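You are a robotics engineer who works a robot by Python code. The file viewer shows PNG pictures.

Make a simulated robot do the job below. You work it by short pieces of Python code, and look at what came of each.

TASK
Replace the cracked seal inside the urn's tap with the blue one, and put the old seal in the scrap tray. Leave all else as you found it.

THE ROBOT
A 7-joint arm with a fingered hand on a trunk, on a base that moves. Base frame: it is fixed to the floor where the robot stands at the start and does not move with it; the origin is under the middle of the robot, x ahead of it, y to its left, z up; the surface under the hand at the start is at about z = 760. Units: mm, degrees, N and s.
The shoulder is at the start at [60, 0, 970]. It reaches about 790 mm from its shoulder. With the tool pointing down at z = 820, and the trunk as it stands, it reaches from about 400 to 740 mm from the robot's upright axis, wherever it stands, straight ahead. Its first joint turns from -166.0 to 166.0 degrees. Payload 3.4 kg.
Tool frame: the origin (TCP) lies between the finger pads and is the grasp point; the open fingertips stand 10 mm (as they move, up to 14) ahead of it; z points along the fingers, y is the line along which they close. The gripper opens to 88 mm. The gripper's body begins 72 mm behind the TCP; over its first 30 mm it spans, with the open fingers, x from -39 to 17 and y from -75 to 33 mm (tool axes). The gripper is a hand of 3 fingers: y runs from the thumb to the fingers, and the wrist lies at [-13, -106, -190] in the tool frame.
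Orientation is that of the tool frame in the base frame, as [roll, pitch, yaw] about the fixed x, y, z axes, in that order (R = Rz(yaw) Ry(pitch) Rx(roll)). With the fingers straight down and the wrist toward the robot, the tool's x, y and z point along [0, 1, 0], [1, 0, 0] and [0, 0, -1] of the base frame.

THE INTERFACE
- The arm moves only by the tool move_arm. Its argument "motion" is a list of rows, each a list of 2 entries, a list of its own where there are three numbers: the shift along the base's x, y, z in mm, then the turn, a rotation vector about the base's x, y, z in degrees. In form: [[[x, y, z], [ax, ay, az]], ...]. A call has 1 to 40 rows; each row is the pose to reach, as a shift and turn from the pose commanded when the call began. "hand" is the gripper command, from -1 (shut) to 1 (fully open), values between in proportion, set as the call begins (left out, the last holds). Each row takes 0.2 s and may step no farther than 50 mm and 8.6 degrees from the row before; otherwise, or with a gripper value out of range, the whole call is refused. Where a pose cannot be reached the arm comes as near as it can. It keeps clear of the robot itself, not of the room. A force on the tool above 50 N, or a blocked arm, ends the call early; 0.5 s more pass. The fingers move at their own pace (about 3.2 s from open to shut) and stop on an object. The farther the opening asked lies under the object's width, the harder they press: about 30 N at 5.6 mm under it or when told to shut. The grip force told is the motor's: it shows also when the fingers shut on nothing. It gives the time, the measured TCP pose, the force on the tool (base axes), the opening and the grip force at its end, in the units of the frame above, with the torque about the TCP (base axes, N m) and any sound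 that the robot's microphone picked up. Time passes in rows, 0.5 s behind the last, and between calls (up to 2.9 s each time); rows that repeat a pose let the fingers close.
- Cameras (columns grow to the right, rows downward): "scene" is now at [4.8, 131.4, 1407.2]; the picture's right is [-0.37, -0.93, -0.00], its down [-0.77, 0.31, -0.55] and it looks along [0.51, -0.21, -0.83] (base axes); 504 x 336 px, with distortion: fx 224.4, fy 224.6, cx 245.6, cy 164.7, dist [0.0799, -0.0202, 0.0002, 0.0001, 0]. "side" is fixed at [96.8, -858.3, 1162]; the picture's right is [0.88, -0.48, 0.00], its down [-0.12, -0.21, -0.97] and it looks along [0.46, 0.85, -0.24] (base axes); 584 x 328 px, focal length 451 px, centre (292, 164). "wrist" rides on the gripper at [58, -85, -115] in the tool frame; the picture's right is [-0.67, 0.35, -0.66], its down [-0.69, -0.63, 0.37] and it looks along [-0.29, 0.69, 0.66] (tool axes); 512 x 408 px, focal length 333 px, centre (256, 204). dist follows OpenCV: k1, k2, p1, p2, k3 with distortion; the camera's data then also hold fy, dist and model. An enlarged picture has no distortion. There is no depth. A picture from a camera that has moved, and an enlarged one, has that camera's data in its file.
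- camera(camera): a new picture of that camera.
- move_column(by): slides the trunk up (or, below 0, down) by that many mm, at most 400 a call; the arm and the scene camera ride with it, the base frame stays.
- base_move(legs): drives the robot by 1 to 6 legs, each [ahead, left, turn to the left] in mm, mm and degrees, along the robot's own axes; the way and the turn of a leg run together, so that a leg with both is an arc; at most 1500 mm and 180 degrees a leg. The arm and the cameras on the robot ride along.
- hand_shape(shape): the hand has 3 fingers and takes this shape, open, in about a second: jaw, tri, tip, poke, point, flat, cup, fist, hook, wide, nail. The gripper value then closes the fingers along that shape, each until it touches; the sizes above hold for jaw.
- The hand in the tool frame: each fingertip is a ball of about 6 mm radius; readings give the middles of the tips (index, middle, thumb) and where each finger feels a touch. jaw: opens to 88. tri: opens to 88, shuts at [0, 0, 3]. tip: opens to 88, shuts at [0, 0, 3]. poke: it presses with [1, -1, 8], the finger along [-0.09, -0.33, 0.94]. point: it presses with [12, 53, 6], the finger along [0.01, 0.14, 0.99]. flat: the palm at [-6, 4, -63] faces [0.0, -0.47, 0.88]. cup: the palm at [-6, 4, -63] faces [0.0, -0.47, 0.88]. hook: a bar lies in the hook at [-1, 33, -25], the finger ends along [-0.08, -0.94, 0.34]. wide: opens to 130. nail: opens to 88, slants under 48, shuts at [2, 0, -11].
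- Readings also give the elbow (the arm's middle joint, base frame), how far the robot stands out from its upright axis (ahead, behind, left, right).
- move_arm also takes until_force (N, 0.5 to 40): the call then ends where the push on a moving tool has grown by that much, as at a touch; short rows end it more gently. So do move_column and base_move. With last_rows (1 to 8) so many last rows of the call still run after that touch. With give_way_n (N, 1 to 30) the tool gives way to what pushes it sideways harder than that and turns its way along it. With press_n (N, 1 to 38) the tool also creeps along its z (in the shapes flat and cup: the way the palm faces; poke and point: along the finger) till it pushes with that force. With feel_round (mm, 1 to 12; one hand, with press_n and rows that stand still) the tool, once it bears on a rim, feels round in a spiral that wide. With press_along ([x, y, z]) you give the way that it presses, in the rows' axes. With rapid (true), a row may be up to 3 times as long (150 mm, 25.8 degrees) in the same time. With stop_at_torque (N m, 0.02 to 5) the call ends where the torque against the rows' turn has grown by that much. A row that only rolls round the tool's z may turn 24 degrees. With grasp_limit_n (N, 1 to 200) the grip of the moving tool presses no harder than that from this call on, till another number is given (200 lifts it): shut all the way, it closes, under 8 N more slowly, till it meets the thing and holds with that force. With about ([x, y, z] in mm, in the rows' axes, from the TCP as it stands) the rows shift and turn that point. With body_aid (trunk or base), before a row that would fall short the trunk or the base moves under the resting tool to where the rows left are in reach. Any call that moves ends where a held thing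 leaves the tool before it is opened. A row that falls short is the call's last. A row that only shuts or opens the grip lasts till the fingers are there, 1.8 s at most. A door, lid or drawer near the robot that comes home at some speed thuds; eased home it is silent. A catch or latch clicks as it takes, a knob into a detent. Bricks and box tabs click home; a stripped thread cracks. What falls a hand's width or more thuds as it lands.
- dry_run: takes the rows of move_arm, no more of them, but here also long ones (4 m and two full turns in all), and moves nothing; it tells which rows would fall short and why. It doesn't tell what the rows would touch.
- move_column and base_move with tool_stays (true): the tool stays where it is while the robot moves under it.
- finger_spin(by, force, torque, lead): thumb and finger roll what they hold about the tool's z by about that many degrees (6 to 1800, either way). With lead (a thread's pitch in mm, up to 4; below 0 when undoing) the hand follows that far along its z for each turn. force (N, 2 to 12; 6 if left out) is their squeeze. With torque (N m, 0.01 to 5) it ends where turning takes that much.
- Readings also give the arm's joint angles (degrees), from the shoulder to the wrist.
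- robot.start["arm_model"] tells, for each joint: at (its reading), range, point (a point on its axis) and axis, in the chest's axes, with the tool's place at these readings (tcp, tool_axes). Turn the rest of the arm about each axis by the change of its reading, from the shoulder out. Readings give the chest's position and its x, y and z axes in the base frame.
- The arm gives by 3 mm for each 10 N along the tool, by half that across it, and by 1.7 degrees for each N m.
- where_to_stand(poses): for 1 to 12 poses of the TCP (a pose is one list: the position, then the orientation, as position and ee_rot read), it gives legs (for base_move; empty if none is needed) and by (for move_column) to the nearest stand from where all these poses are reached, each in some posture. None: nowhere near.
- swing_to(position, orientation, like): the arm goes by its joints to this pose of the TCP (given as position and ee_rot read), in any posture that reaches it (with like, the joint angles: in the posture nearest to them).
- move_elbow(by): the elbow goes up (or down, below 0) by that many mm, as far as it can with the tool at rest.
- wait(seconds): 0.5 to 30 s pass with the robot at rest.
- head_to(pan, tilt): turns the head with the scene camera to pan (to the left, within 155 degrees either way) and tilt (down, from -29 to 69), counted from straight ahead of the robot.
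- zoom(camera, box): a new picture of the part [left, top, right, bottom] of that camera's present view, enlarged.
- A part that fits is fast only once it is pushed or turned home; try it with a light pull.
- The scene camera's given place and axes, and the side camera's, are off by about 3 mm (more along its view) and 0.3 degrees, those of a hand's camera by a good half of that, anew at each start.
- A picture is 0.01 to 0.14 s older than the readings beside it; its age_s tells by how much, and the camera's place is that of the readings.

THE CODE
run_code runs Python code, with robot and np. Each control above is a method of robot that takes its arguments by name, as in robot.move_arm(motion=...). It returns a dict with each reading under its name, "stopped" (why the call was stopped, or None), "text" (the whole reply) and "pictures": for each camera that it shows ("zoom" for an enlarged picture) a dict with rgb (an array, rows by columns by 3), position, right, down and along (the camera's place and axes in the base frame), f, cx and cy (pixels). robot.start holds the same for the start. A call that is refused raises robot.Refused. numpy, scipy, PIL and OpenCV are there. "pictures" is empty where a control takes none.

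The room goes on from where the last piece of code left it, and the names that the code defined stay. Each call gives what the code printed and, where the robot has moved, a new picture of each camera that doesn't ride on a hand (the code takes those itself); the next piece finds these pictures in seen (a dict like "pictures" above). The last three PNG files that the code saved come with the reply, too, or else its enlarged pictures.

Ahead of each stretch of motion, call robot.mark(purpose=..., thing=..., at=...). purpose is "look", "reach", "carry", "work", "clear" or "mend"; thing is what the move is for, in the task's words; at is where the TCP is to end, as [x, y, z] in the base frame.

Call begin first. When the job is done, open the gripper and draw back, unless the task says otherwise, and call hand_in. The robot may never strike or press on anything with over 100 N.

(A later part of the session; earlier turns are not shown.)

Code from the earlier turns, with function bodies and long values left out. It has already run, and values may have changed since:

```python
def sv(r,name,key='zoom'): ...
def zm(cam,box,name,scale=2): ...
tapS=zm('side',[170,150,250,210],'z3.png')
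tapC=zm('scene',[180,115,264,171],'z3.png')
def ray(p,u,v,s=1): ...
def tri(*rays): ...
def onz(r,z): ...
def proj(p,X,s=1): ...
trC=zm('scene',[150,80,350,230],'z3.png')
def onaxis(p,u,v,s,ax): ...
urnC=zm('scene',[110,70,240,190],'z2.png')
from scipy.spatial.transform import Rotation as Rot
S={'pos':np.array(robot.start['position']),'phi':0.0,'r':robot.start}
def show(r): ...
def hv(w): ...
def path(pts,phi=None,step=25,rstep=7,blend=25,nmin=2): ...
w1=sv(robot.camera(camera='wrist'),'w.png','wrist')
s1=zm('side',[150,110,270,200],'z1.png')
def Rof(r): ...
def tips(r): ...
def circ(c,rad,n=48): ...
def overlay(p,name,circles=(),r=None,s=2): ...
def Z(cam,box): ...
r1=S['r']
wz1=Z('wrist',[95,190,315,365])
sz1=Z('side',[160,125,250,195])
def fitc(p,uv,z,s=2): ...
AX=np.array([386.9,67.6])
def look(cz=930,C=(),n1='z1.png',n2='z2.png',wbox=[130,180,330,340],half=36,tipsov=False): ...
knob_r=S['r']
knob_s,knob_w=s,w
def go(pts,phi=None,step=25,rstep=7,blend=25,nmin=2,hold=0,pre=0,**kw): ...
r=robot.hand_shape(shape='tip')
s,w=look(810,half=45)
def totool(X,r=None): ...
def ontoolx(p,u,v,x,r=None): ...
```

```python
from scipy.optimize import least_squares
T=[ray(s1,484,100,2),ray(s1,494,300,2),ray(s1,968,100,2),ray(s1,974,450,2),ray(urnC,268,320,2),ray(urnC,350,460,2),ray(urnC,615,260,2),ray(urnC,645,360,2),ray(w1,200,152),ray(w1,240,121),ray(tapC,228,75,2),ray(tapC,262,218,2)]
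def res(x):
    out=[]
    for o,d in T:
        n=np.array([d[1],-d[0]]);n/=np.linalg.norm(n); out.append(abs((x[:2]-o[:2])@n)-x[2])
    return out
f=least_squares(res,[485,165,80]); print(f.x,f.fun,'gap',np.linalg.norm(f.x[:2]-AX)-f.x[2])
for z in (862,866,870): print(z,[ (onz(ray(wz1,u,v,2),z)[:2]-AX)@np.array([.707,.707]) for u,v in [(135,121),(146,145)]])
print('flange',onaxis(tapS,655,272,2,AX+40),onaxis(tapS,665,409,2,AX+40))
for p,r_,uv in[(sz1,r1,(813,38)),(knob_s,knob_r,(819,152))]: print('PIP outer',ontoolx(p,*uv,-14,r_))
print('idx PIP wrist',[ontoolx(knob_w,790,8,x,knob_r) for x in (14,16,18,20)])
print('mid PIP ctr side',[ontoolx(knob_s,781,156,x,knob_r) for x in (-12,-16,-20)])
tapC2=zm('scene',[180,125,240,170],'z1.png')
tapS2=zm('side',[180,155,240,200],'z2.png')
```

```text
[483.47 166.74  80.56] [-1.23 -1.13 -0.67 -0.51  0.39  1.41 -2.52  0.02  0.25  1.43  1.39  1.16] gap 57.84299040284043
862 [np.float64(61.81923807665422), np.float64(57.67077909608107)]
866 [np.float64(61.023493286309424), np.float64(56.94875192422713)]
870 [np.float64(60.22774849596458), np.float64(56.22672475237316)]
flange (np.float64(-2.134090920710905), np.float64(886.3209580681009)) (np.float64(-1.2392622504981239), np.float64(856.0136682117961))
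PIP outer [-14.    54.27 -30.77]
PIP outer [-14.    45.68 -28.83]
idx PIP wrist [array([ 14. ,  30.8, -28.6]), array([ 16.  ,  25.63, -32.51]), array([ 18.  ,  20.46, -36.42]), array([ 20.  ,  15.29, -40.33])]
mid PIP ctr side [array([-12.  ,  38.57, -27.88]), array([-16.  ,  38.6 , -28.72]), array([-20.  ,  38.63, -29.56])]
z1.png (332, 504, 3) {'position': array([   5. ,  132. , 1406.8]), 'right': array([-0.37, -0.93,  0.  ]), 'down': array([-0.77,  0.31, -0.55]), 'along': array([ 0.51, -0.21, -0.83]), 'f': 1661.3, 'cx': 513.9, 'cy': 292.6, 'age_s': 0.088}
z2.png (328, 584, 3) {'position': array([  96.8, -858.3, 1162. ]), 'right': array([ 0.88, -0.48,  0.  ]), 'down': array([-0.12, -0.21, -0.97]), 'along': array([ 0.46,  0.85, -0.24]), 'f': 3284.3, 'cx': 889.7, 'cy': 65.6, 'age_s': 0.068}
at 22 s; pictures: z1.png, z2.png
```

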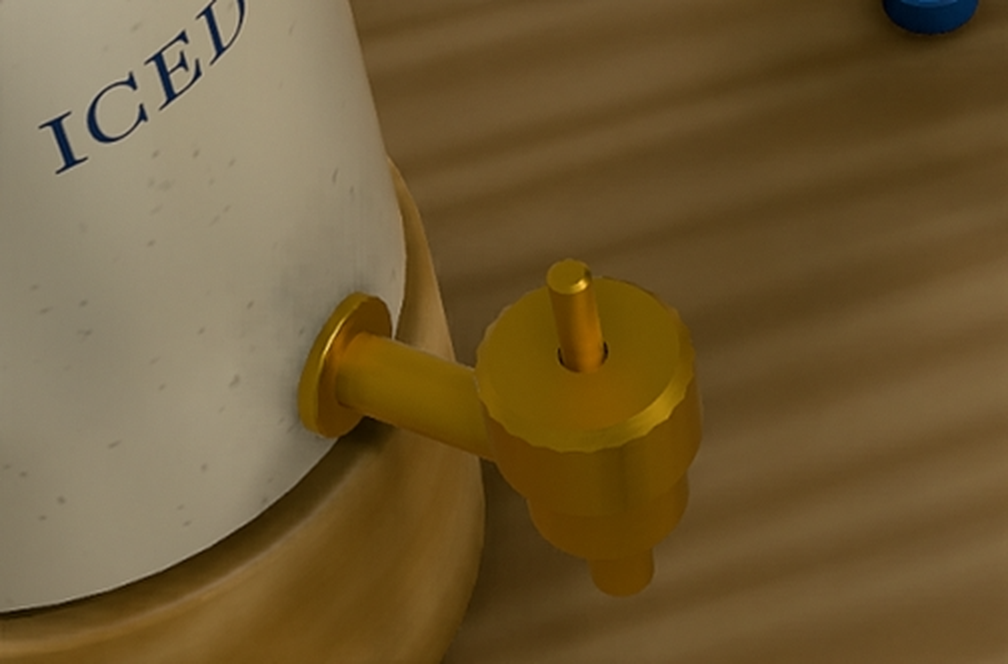

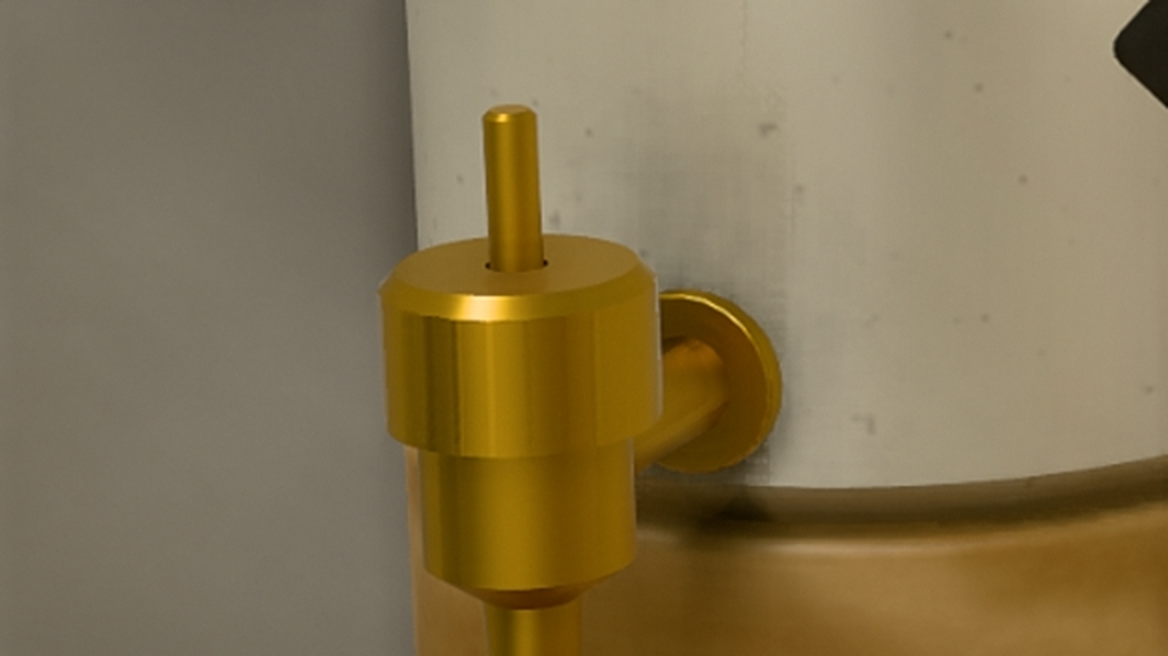

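```python
r=robot.hand_shape(shape='jaw'); show(r)
r=go([[500,-145,950],[387.2,68.4,965],[387.2,68.4,925]],phi=-25,step=38,blend=50,hand=hv(54))
r=go([[387.0,68.4,896]],step=14)
print(robot.dry_run(motion=[[[0,0,0],[0,0,a]] for a in range(10,170,10)])['text'])
s,w=look(900)
```

```text
stopped: None | t: 25.3 | position: [509.6, -165.1, 833.0] | ee_rot: [179.9, 0.0, 70.0] | ft_force: [0.8, -0.8, 0.4] | ft_torque: [0.01, 0.01, 0.04] | width: 79.2 | grasp_force: 0.1 | fingertips: [[4.8, 49.3, 1.9], [-7.9, 46.3, 4.3], [-0.2, -50.1, 1.5]] | joint angles: [36.6, 20.2, 16.2, 112.1, -17.9, 11.9, 13.2] | elbow: [162.9, -64.1, 1201.7] {'chest position': [0.4, -0.3, 967.4]}
stopped: None | t: 29.0 | position: [388.2, 68.1, 924.2] | ee_rot: [180.0, -0.2, 64.9] | ft_force: [0.2, -0.4, -0.6] | ft_torque: [-0.03, -0.01, 0.02] | width: 53.1 | grasp_force: 0.0 | fingertips: [[4.9, 33.3, 3.6], [-8.6, 33.4, 3.0], [-0.3, -32.3, 2.8]] | joint angles: [32.9, -27.5, 48.0, 134.7, -6.3, 35.7, 46.3] | elbow: [-9.8, 75.4, 1210.4] {"joints allow a turn about the tool's z of": [0.0, -200.0], 'chest position': [-0.0, 0.2, 966.9]}
stopped: None | t: 30.2 | position: [386.1, 68.8, 893.2] | ee_rot: [180.0, -0.1, 64.9] | ft_force: [0.3, -0.4, 0.8] | ft_torque: [-0.02, 0.0, 0.01] | width: 53.1 | grasp_force: 0.1 | fingertips: [[4.9, 33.3, 3.6], [-8.6, 33.4, 3.0], [-0.3, -32.3, 2.8]] | joint angles: [37.3, -25.5, 54.3, 137.9, -8.9, 30.0, 51.2] | elbow: [4.5, 75.8, 1212.4] {"joints allow a turn about the tool's z of": [0.0, -200.0], 'chest position': [-0.0, 0.3, 966.9]}
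every row is in reach
fingertips at the last pose, as now bent (base frame): [[360.0, 88.0, 892.0], [370.0, 98.0, 892.0], [410.0, 45.0, 892.0]]
at 30 s; pictures: scene, side, z1.png, z2.png
```

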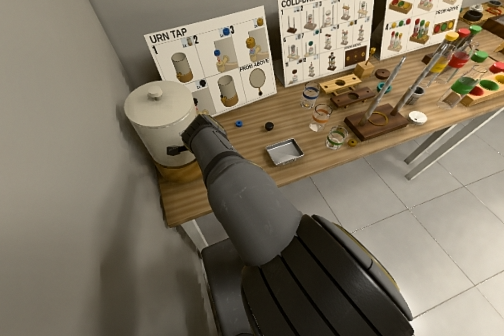

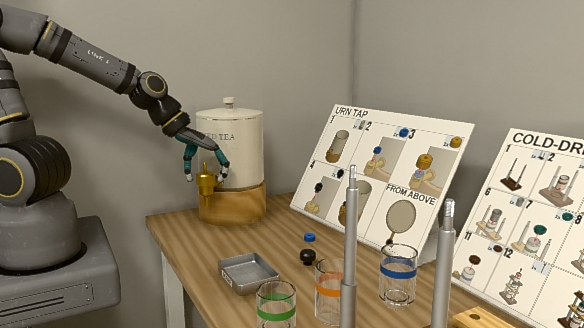

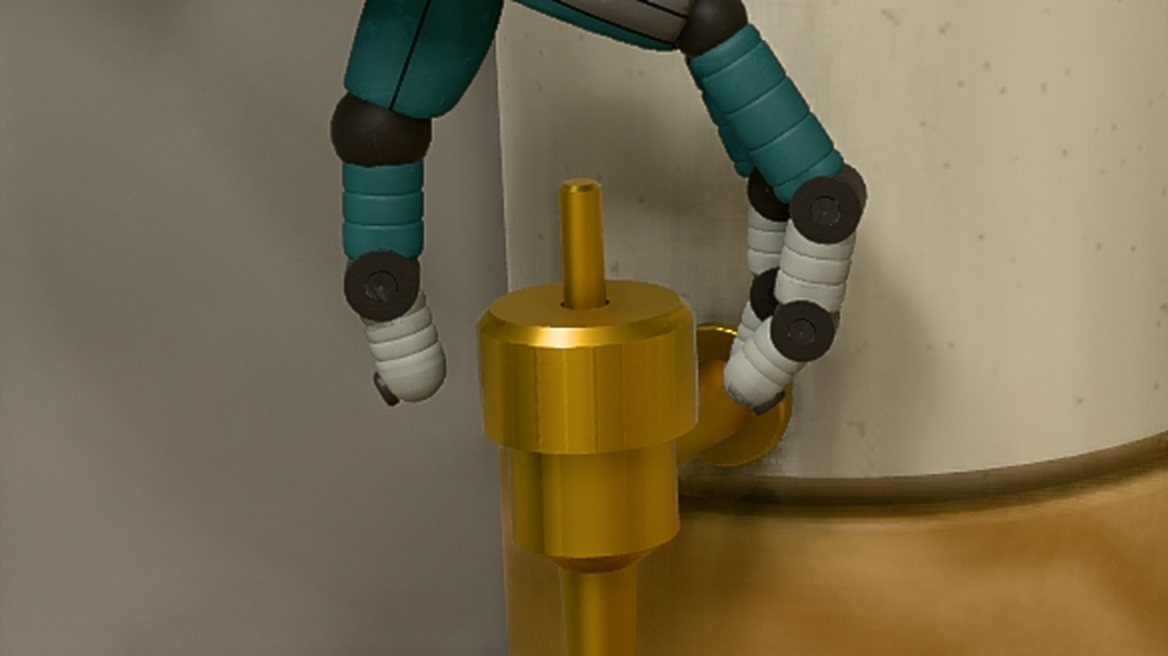

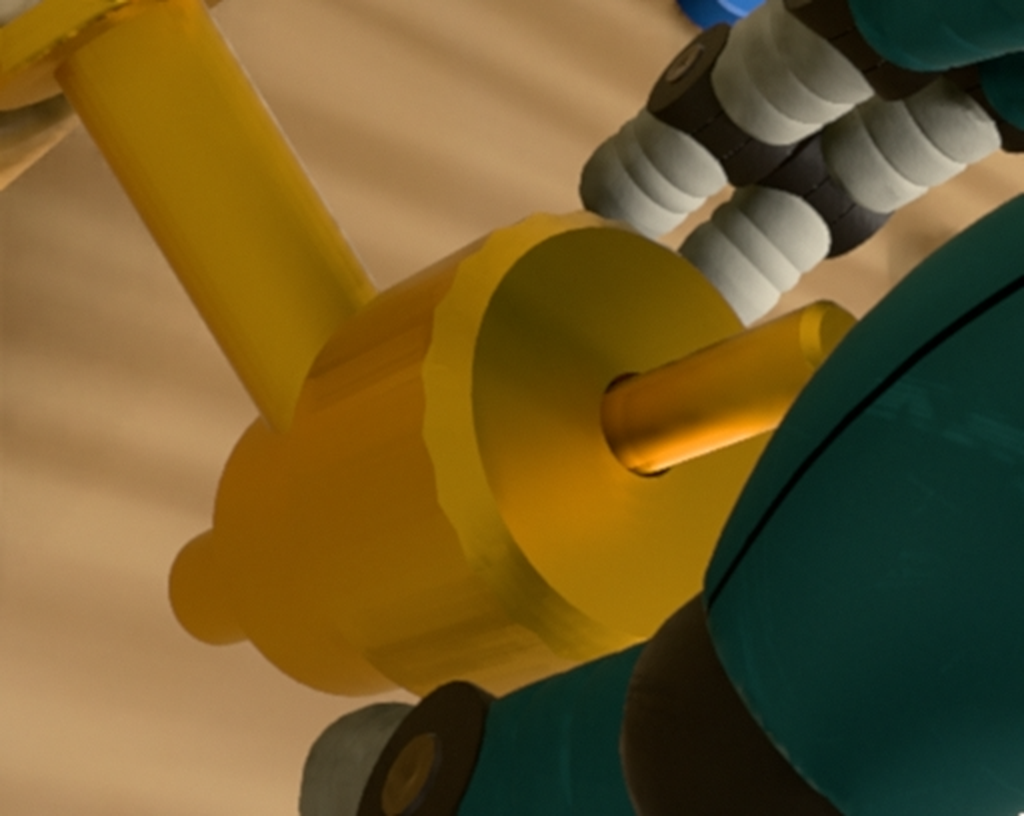

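```python
S['pos'][2]-=1.5
bon0_s,bon0_w,bon0_r=s,w,S['r']
def gp(phi,z,off=0.9):
    a=np.radians(phi+90); return np.array([AX[0]+off*np.cos(a),AX[1]+off*np.sin(a),z])
def turn(phi,dz=0,rstep=8,tilt=0,pre=0,**kw):
    d=phi-S['phi']; n=int(np.ceil(abs(d)/rstep))+2
    wts=np.ones(n); wts[0]=wts[-1]=0.35
    if n>4: wts[1]=wts[-2]=0.7
    e=np.cumsum(wts)/wts.sum(); rows=[[[0,0,0],[0,0,0]]]*pre
    a=np.radians(S['phi']+90); xt=np.array([np.cos(a),np.sin(a),0])
    for k in e:
        ph=S['phi']+k*d
        sh=gp(ph,k*dz)-gp(S['phi'],0)
        R=Rot.from_rotvec([0,0,k*d],degrees=True)*Rot.from_rotvec(-xt*tilt*np.sin(np.pi*k),degrees=True)
        rows.append([list(map(float,sh)),list(map(float,R.as_rotvec(degrees=True)))])
    r=robot.move_arm(motion=rows,**kw)
    ph=(r['ee_rot'][2]-90+180)%360-180 if r['stopped'] else phi
    k=(ph-S['phi'])/d
    S['pos']=S['pos']+gp(ph,k*dz)-gp(S['phi'],0); S['phi']=ph
    if any(k in kw for k in('press_n','give_way_n')): S['pos'][2]=r['position'][2]
    show(r); return r
r=go([gp(-25,896)],nmin=2,hold=3,hand=-1,grasp_limit_n=28)
robot.mark(purpose='work',thing="brass bonnet of the urn's tap",at=[386.9,67.6,897])
r=turn(10,dz=0.2,rstep=5,stop_at_torque=1.0)
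s,w=look(900,wbox=[60,100,330,340])
```

```text
stopped: None | t: 32.3 | position: [387.5, 69.1, 895.2] | ee_rot: [180.0, -0.1, 64.9] | ft_force: [0.3, -1.1, -0.8] | ft_torque: [0.01, -0.03, -0.01] | width: 31.1 | grasp_force: 19.6 | fingertips: [[4.1, 22.9, 3.5], [-10.5, 21.6, 2.7], [-0.1, -23.6, 3.2]] | joint angles: [37.1, -25.6, 54.0, 137.8, -8.8, 30.2, 51.0] | elbow: [4.5, 75.8, 1212.4] {'mean force': [0.97, -1.04, -0.46], 'touch': [[4.0, 19.9, 3.3], [-8.6, 19.8, 2.9], [0.0, -20.1, 2.5]], "joints allow a turn about the tool's z of": [0.0, -200.0], 'chest position': [0.1, 0.2, 966.9]}
stopped: None | t: 35.1 | position: [387.0, 69.4, 895.6] | ee_rot: [179.8, 0.2, 99.7] | ft_force: [-0.7, -0.9, -2.0] | ft_torque: [0.0, -0.01, -0.03] | width: 27.7 | grasp_force: 28.1 | fingertips: [[5.6, 22.3, 3.2], [-10.5, 21.6, 2.7], [-1.5, -22.8, 2.1]] | joint angles: [-1.2, -18.9, 7.6, 141.8, 8.0, 19.9, -7.2] | elbow: [8.5, 1.0, 1227.3] {'touch': [[5.2, 19.7, 3.7], [-7.7, 18.6, 3.5], [-1.1, -20.2, 2.0]], "joints allow a turn about the tool's z of": [200.0, -170.0], 'chest position': [-1.1, 0.7, 967.9]}
at 35 s; pictures: scene, side, z1.png, z2.png
```

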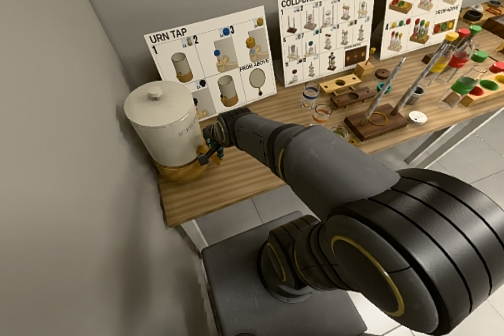

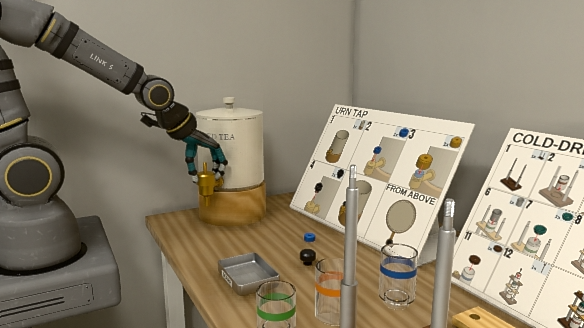

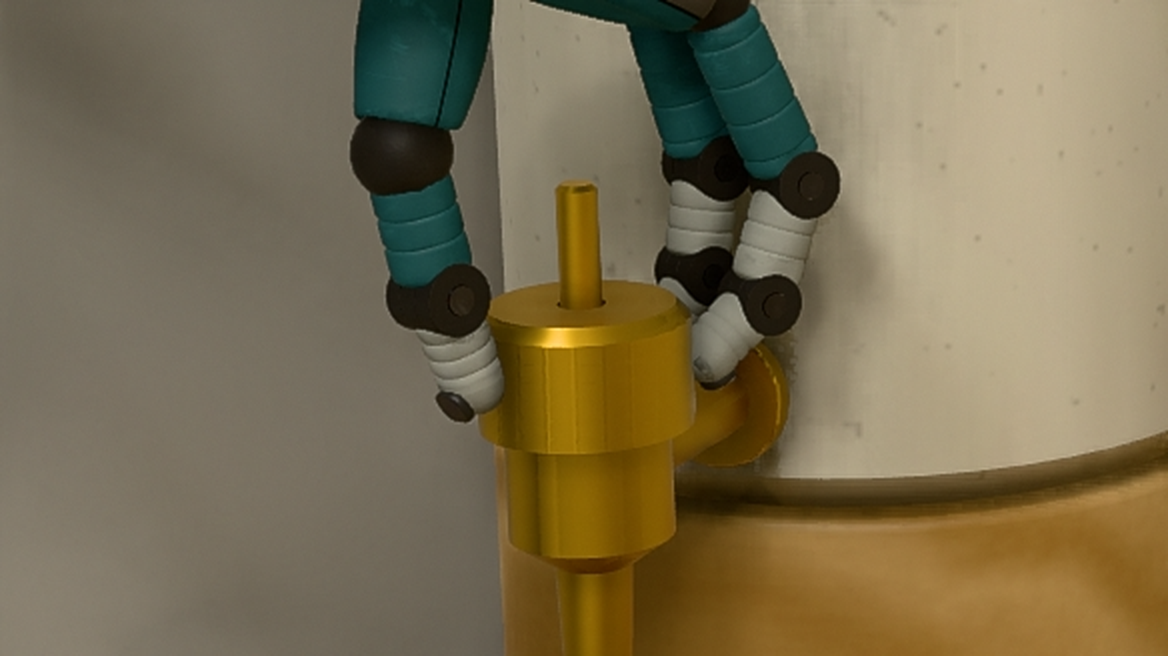

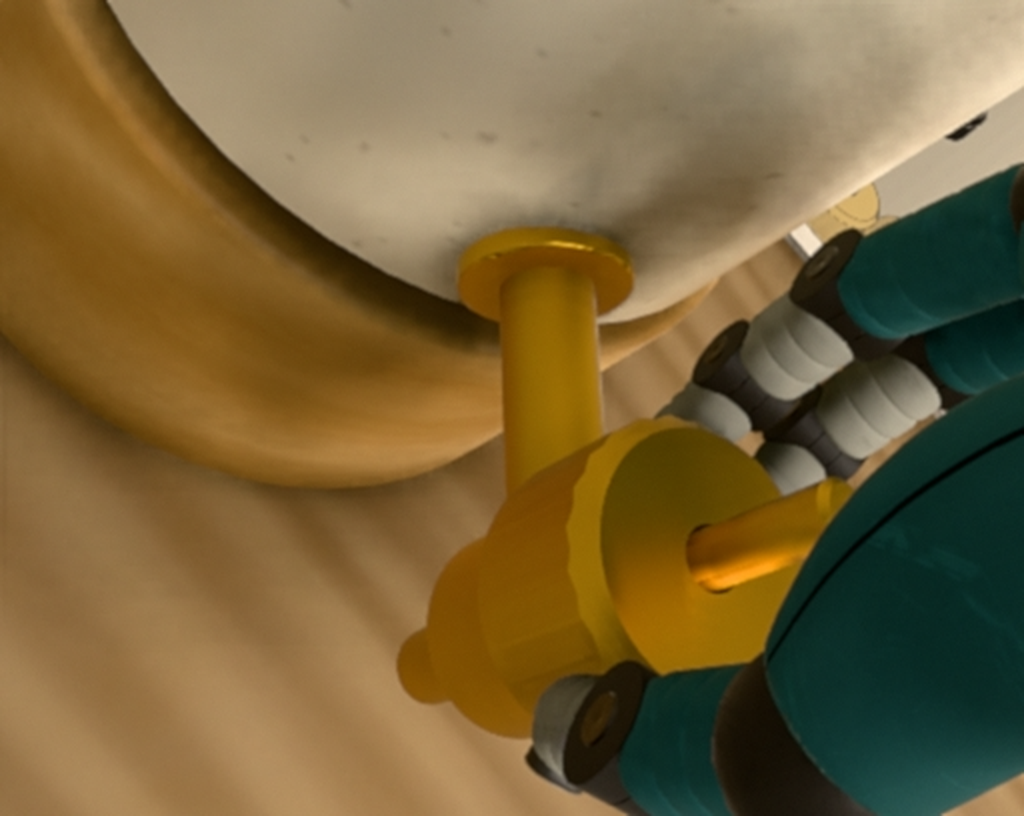

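```python
r=turn(125,dz=1.2,rstep=8,stop_at_torque=0.7)
s,w=look(900,wbox=[60,100,330,340])
def bon():
    p=Z('side',[180,155,240,200]); overlay(p,'z1.png'); return p
b1=bon()
```

```text
stopped: None | t: 38.8 | position: [387.9, 69.3, 896.9] | ee_rot: [180.0, -0.2, -145.3] | ft_force: [0.6, 2.6, -2.3] | ft_torque: [0.01, -0.01, -0.03] | width: 27.4 | grasp_force: 27.7 | fingertips: [[5.6, 22.3, 3.2], [-10.5, 21.6, 2.7], [-0.3, -23.1, 3.1]] | joint angles: [-26.8, 19.9, -33.4, 101.9, 37.1, 90.2, -141.9] | elbow: [170.3, 33.3, 1204.0] {'touch': [[4.8, 19.7, 4.0], [-8.0, 19.9, 3.5], [0.0, -20.3, 3.2]], "joints allow a turn about the tool's z of": [320.0, -50.0], 'chest position': [0.5, 2.1, 968.8]}
at 39 s; pictures: scene, side, z2.png, z1.png
```

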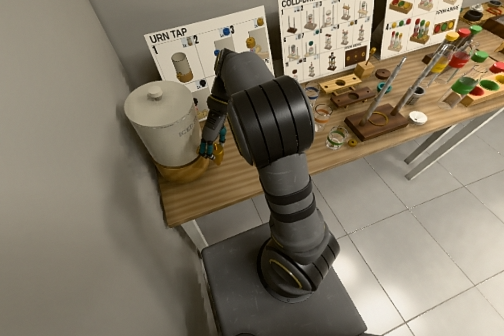

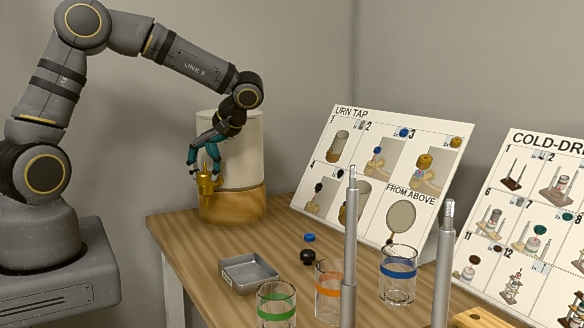

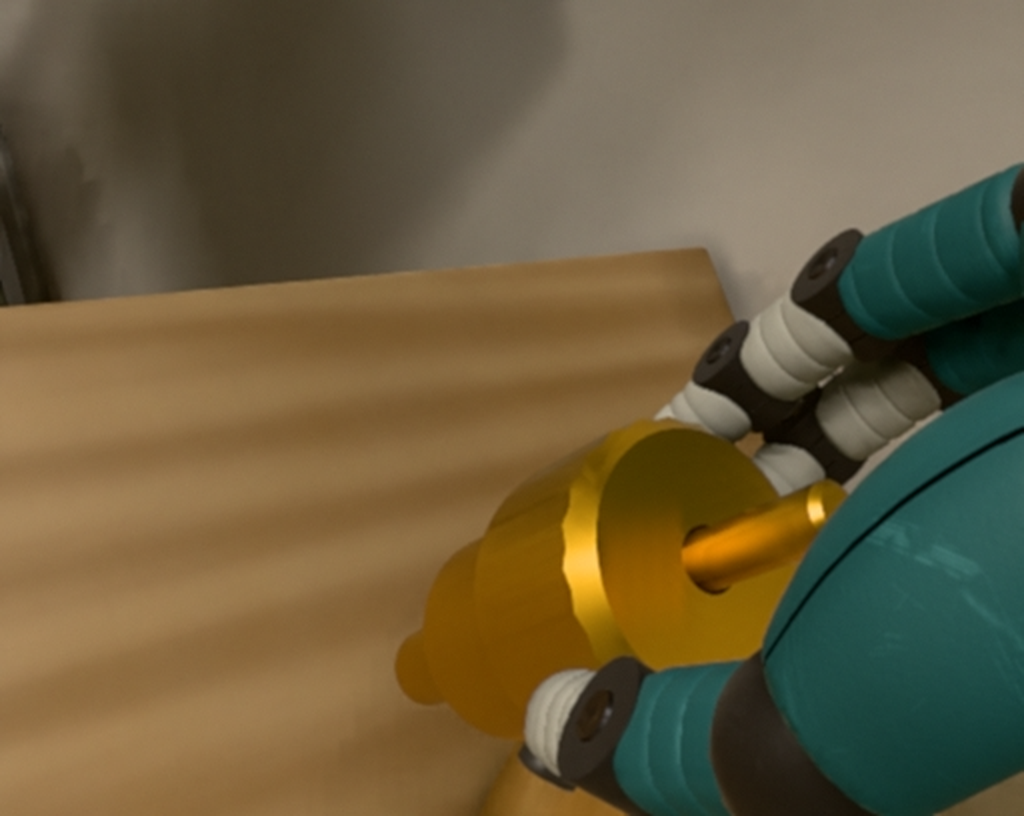

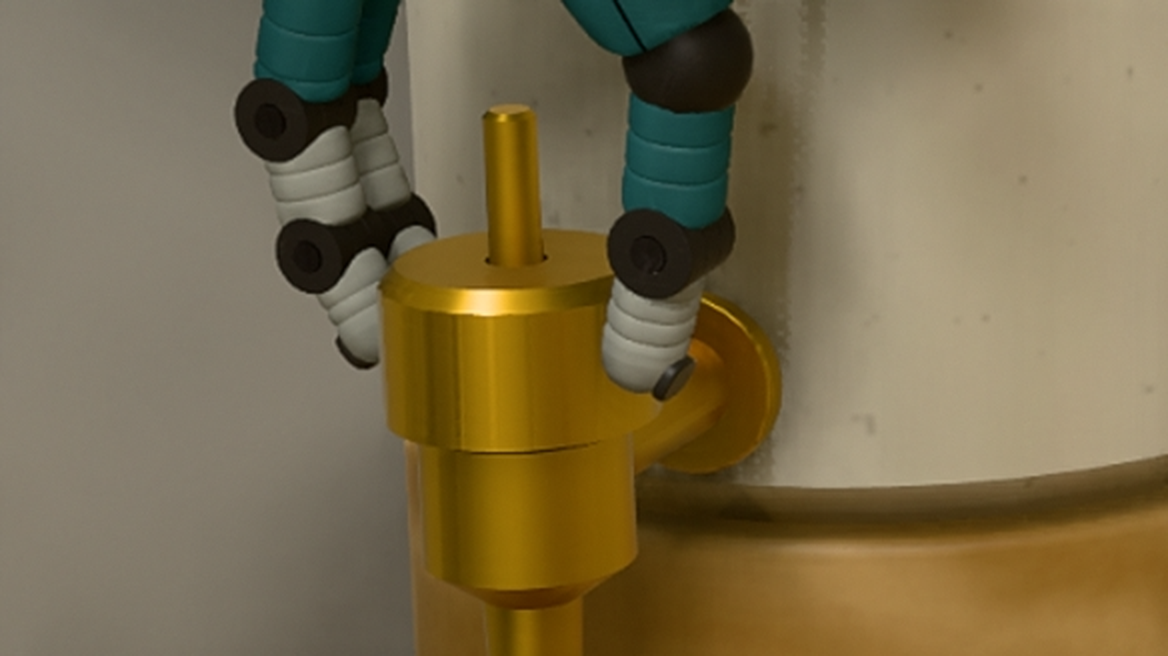

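```python
def show(r):
    S['r']=r
    keys=['stopped','t','position','ee_rot','ft_force','mean force','ft_torque','width','grasp_force','fingertips','touch','joint angles','heard']
    skip=set(keys)|{'text','pictures','shape','trunk travel left (down, up)','robot x, y, heading','stands out','chest axes','head pan, tilt','elbow','chest position',"joints allow a turn about the tool's z of"}
    print(' | '.join(f"{k}: {r[k]}" for k in keys if k in r), {k:v for k,v in r.items() if k not in skip})
r=turn(-25,dz=-0.6,rstep=8.3,tilt=5,pre=1,hand=hv(49))
s,w=look(900)
```

```text
stopped: None | t: 45.1 | position: [387.8, 69.0, 896.6] | ee_rot: [180.0, 0.0, 64.9] | ft_force: [0.1, -0.5, 0.1] | ft_torque: [-0.02, -0.02, -0.01] | width: 49.8 | grasp_force: 0.0 | fingertips: [[5.9, 30.7, 5.1], [-9.0, 30.2, 4.6], [0.6, -30.4, 2.9]] | joint angles: [40.5, -28.0, 56.3, 137.4, -2.9, 30.7, 45.5] {}
at 45 s; pictures: scene, side, z1.png, z2.png
```

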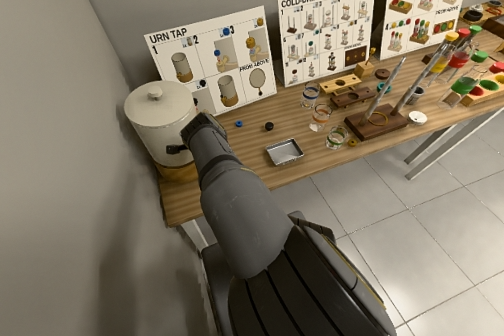

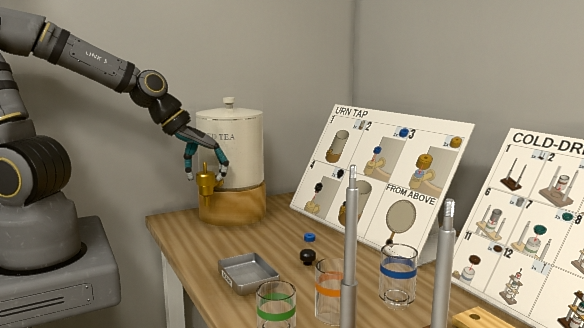

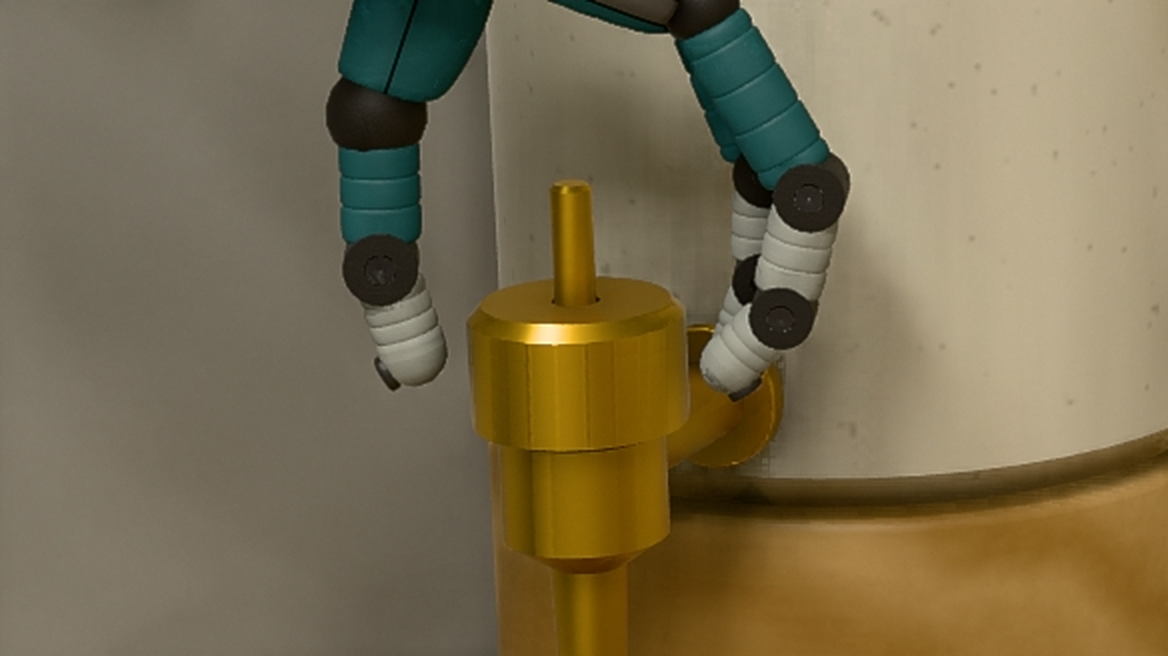

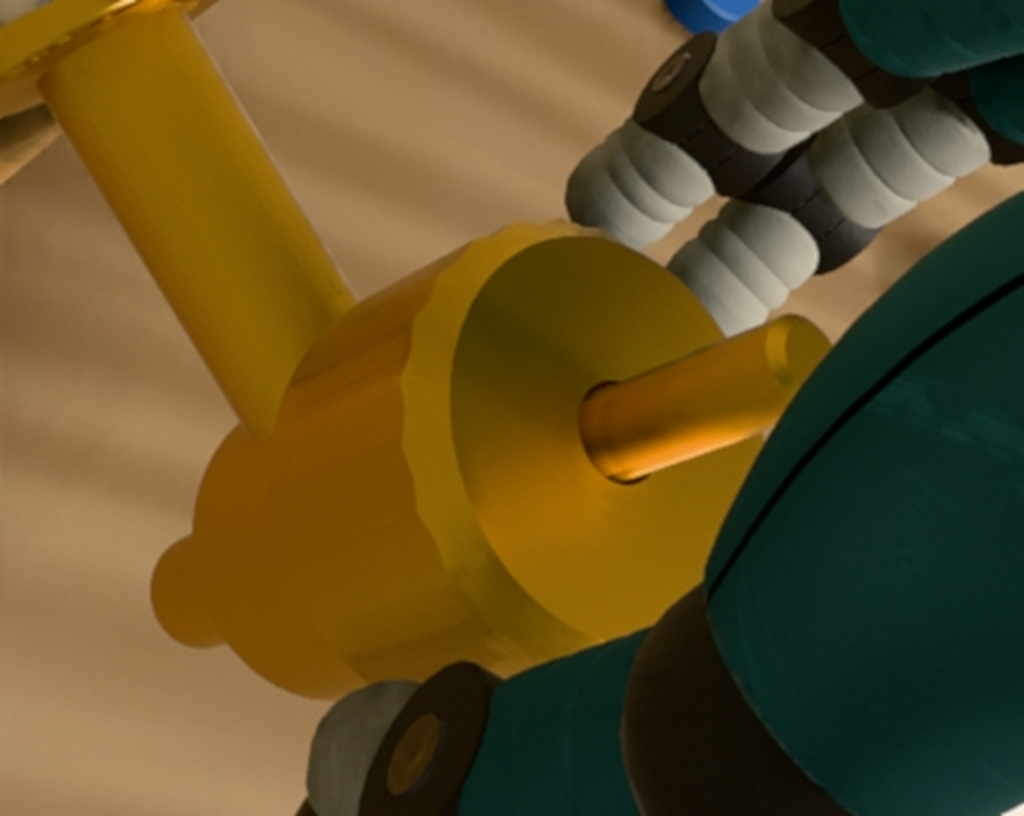

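```python
import cv2
def shift(p,ref=None,box=(215,125,290,170)):
    ref=ref or tapS2
    a=cv2.cvtColor(ref['rgb'],cv2.COLOR_RGB2GRAY).astype(np.float32); b=cv2.cvtColor(p['rgb'],cv2.COLOR_RGB2GRAY).astype(np.float32)
    a=cv2.resize(a,None,fx=4,fy=4,interpolation=cv2.INTER_CUBIC); b=cv2.resize(b,None,fx=4,fy=4,interpolation=cv2.INTER_CUBIC)
    l,t,r_,bt=[4*x for x in box]
    m=cv2.matchTemplate(b[t-200:bt+40,l-30:r_+30],a[t:bt,l:r_],cv2.TM_CCOEFF_NORMED); _,mx,_,loc=cv2.minMaxLoc(m)
    k=980/3284.3/4
    return round((loc[0]-30)*k,2),round(-(loc[1]-200)*k/0.968,2),round(mx,2)
print(shift(b1))
r=turn(128,dz=2.0,rstep=8.3,pre=2,hand=-1,stop_at_torque=0.7)
b2=bon(); print(shift(b2))
```

```text
(0.07, 0.92, 0.97)
stopped: None | t: 51.1 | position: [385.9, 68.4, 898.8] | ee_rot: [179.9, 0.3, -142.0] | ft_force: [2.8, 3.6, -1.6] | ft_torque: [-0.01, 0.0, -0.02] | width: 27.2 | grasp_force: 28.3 | fingertips: [[5.8, 22.3, 3.3], [-10.0, 21.5, 3.1], [0.7, -24.2, 1.9]] | touch: [[5.4, 18.4, 2.7], [-9.3, 18.5, 3.1], [0.7, -20.7, 2.2]] | joint angles: [-21.8, 19.5, -27.1, 100.7, 34.6, 90.7, -142.8] {}
(0.07, 1.7, 0.97)
at 51 s; pictures: scene, side, z1.png
```

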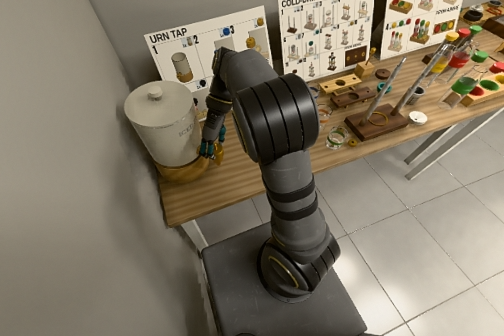

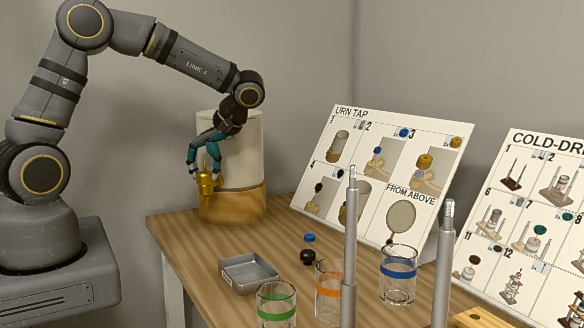

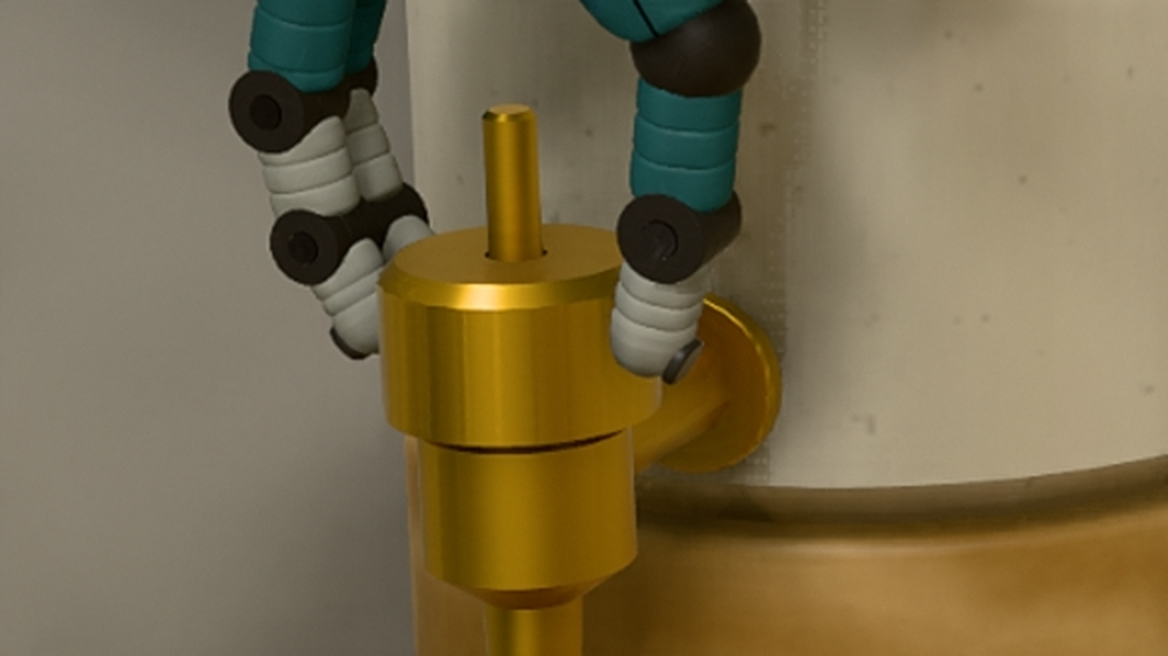

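```python
r=turn(-25,dz=-2.2,rstep=8.3,tilt=5,pre=1,hand=hv(49))
assert not r['stopped']
r=turn(128,dz=3.0,rstep=8.3,pre=2,hand=-1,stop_at_torque=0.7)
b3=bon(); print(shift(b3))
```

```text
stopped: None | t: 57.8 | position: [387.8, 67.5, 896.2] | ee_rot: [179.8, 0.0, 65.0] | ft_force: [-0.6, -0.6, 0.6] | ft_torque: [0.0, -0.02, 0.0] | width: 49.8 | grasp_force: 0.0 | fingertips: [[5.4, 31.2, 3.3], [-10.2, 30.1, 4.1], [0.0, -32.4, 2.5]] | joint angles: [40.7, -28.1, 56.4, 137.7, -2.6, 30.1, 45.3] {}
stopped: None | t: 63.6 | position: [387.6, 68.2, 897.1] | ee_rot: [179.7, 0.0, -142.2] | ft_force: [0.9, 2.2, -2.2] | ft_torque: [0.05, 0.02, -0.04] | width: 25.9 | grasp_force: 28.0 | fingertips: [[5.8, 21.9, 3.1], [-8.9, 20.3, 4.3], [0.5, -23.3, 1.9]] | touch: [[5.0, 19.8, 2.6], [-7.7, 18.9, 4.0], [0.9, -20.0, 1.5]] | joint angles: [-23.8, 20.2, -29.6, 100.6, 35.4, 91.3, -143.3] {}
(0.0, 2.54, 0.97)
at 64 s; pictures: scene, side, z1.png
```

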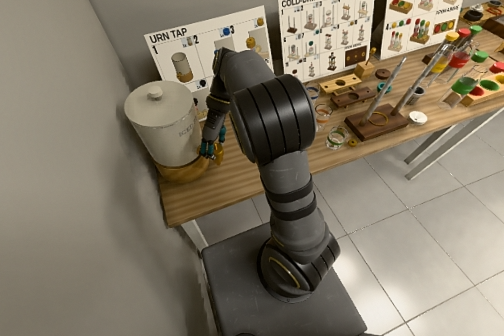

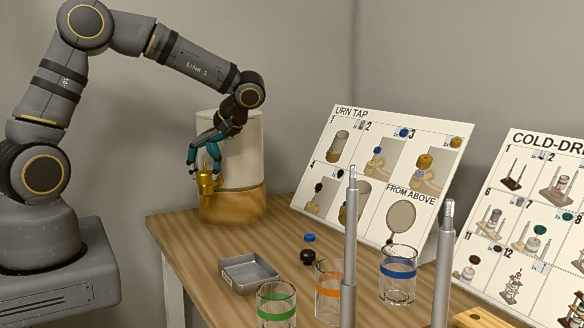

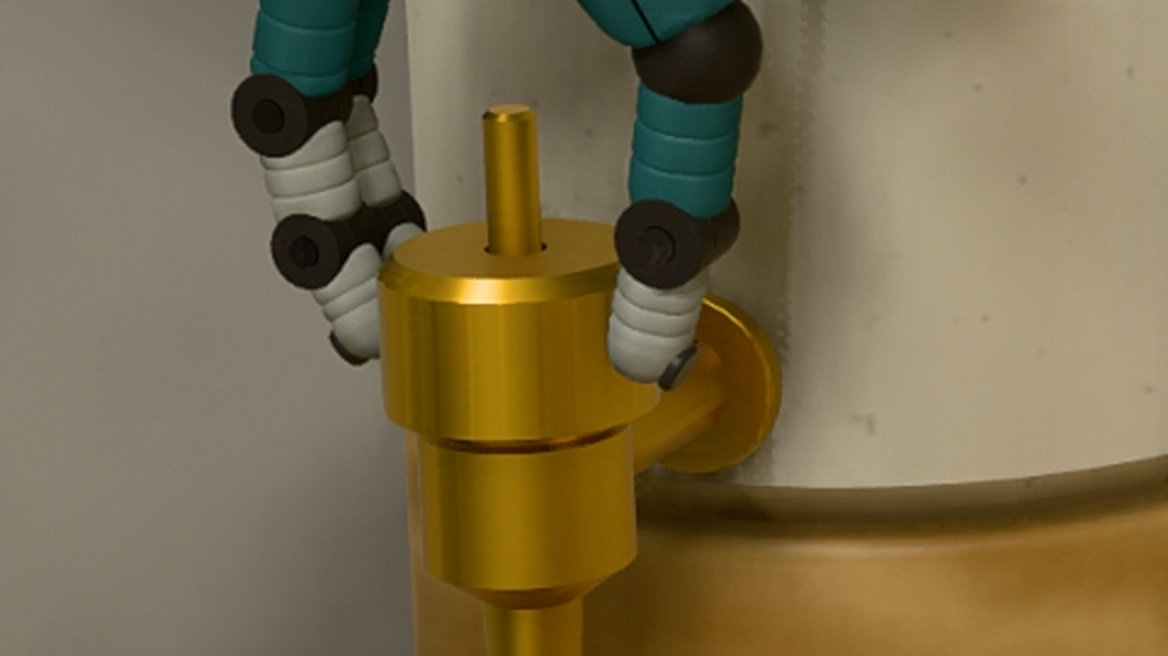

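```python
r=turn(-25,dz=-2.2,rstep=8.3,tilt=5,pre=1,hand=hv(49))
assert not r['stopped']
r=turn(128,dz=3.5,rstep=8.3,pre=2,hand=-1,stop_at_torque=0.7)
b4=bon(); print(shift(b4))
```

```text
stopped: None | t: 69.9 | position: [387.1, 68.6, 897.5] | ee_rot: [179.8, 0.3, 65.1] | ft_force: [-0.9, -0.2, 0.1] | ft_torque: [0.01, -0.01, -0.01] | width: 49.7 | grasp_force: 0.0 | fingertips: [[4.3, 31.0, 4.9], [-9.2, 29.9, 4.0], [-0.2, -31.2, 3.0]] | joint angles: [39.2, -27.1, 55.4, 137.4, -5.4, 30.5, 47.4] {}
stopped: None | t: 75.7 | position: [387.4, 67.5, 898.6] | ee_rot: [179.5, 0.0, -142.3] | ft_force: [-1.7, 3.0, -4.9] | ft_torque: [0.04, 0.01, -0.03] | width: 26.3 | grasp_force: 28.4 | fingertips: [[4.3, 22.6, 2.8], [-8.7, 21.0, 3.2], [4.6, -22.7, 2.5]] | touch: [[3.4, 18.7, 3.1], [-8.6, 19.3, 2.5], [4.3, -19.9, 1.8]] | joint angles: [-24.2, 20.2, -30.2, 100.5, 35.6, 91.7, -143.3] {}
(-0.07, 3.31, 0.97)
at 76 s; pictures: scene, side, z1.png
```

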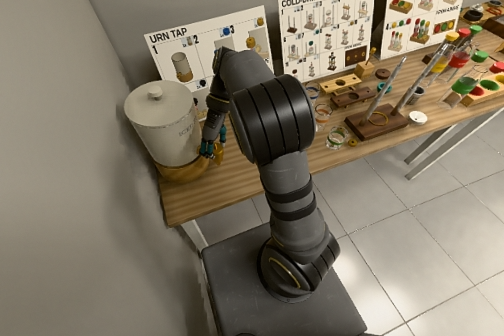

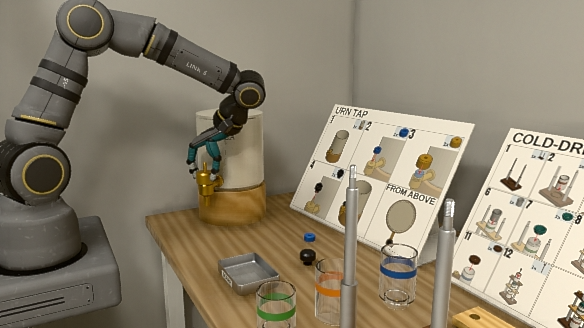

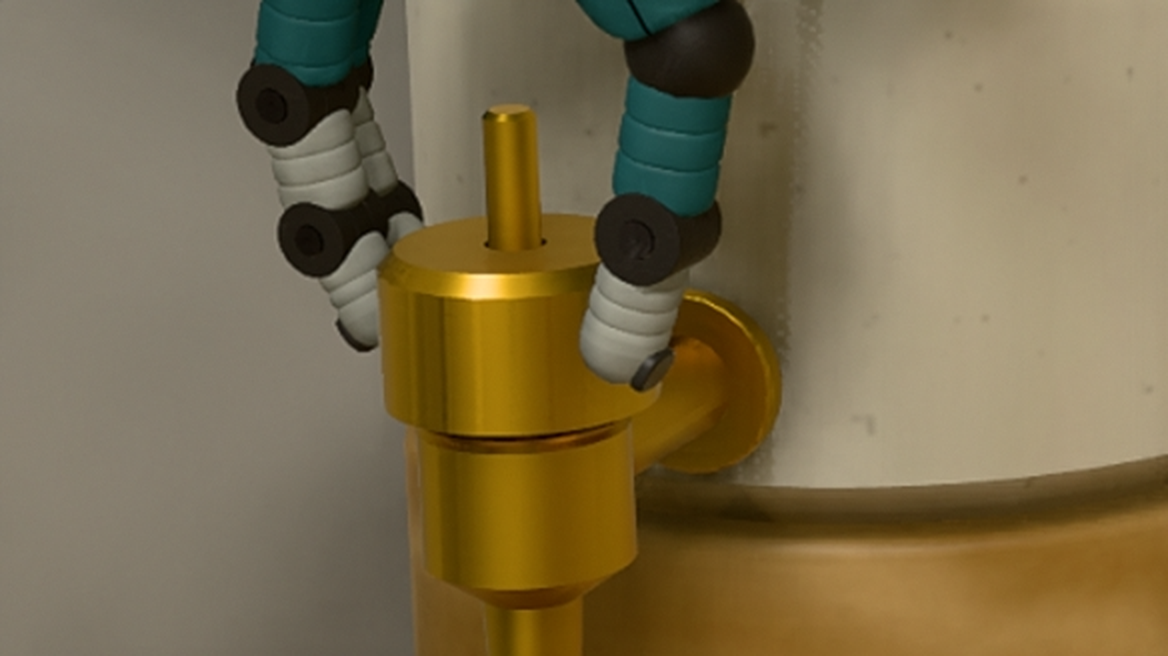

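```python
r=turn(-25,dz=-2.7,rstep=8.3,tilt=5,pre=1,hand=hv(49))
assert not r['stopped']
r=turn(128,dz=3.2,rstep=8.3,pre=2,hand=-1,stop_at_torque=0.7,grasp_limit_n=22)
b5=bon(); print(shift(b5))
```

```text
stopped: None | t: 82.4 | position: [387.5, 68.3, 897.5] | ee_rot: [179.7, 0.1, 64.9] | ft_force: [0.4, -0.3, -0.1] | ft_torque: [0.0, 0.04, 0.01] | width: 49.3 | grasp_force: 0.1 | fingertips: [[5.1, 30.5, 2.9], [-8.5, 31.1, 3.0], [-0.2, -32.0, 3.4]] | joint angles: [39.7, -27.8, 55.6, 137.4, -4.0, 30.5, 46.4] {}
stopped: None | t: 88.2 | position: [386.5, 67.4, 898.8] | ee_rot: [179.6, -0.1, -141.8] | ft_force: [-0.7, 2.4, -3.3] | ft_torque: [-0.01, -0.01, -0.01] | width: 30.4 | grasp_force: 22.5 | fingertips: [[3.9, 22.5, 3.1], [-9.7, 21.6, 3.0], [-0.6, -24.7, 1.9]] | touch: [[2.6, 20.3, 3.5], [-9.3, 18.5, 3.2], [-1.6, -20.0, 2.1]] | joint angles: [-22.1, 19.8, -27.6, 100.2, 34.8, 91.5, -142.8] {}
(0.0, 4.24, 0.97)
at 88 s; pictures: scene, side, z1.png
```

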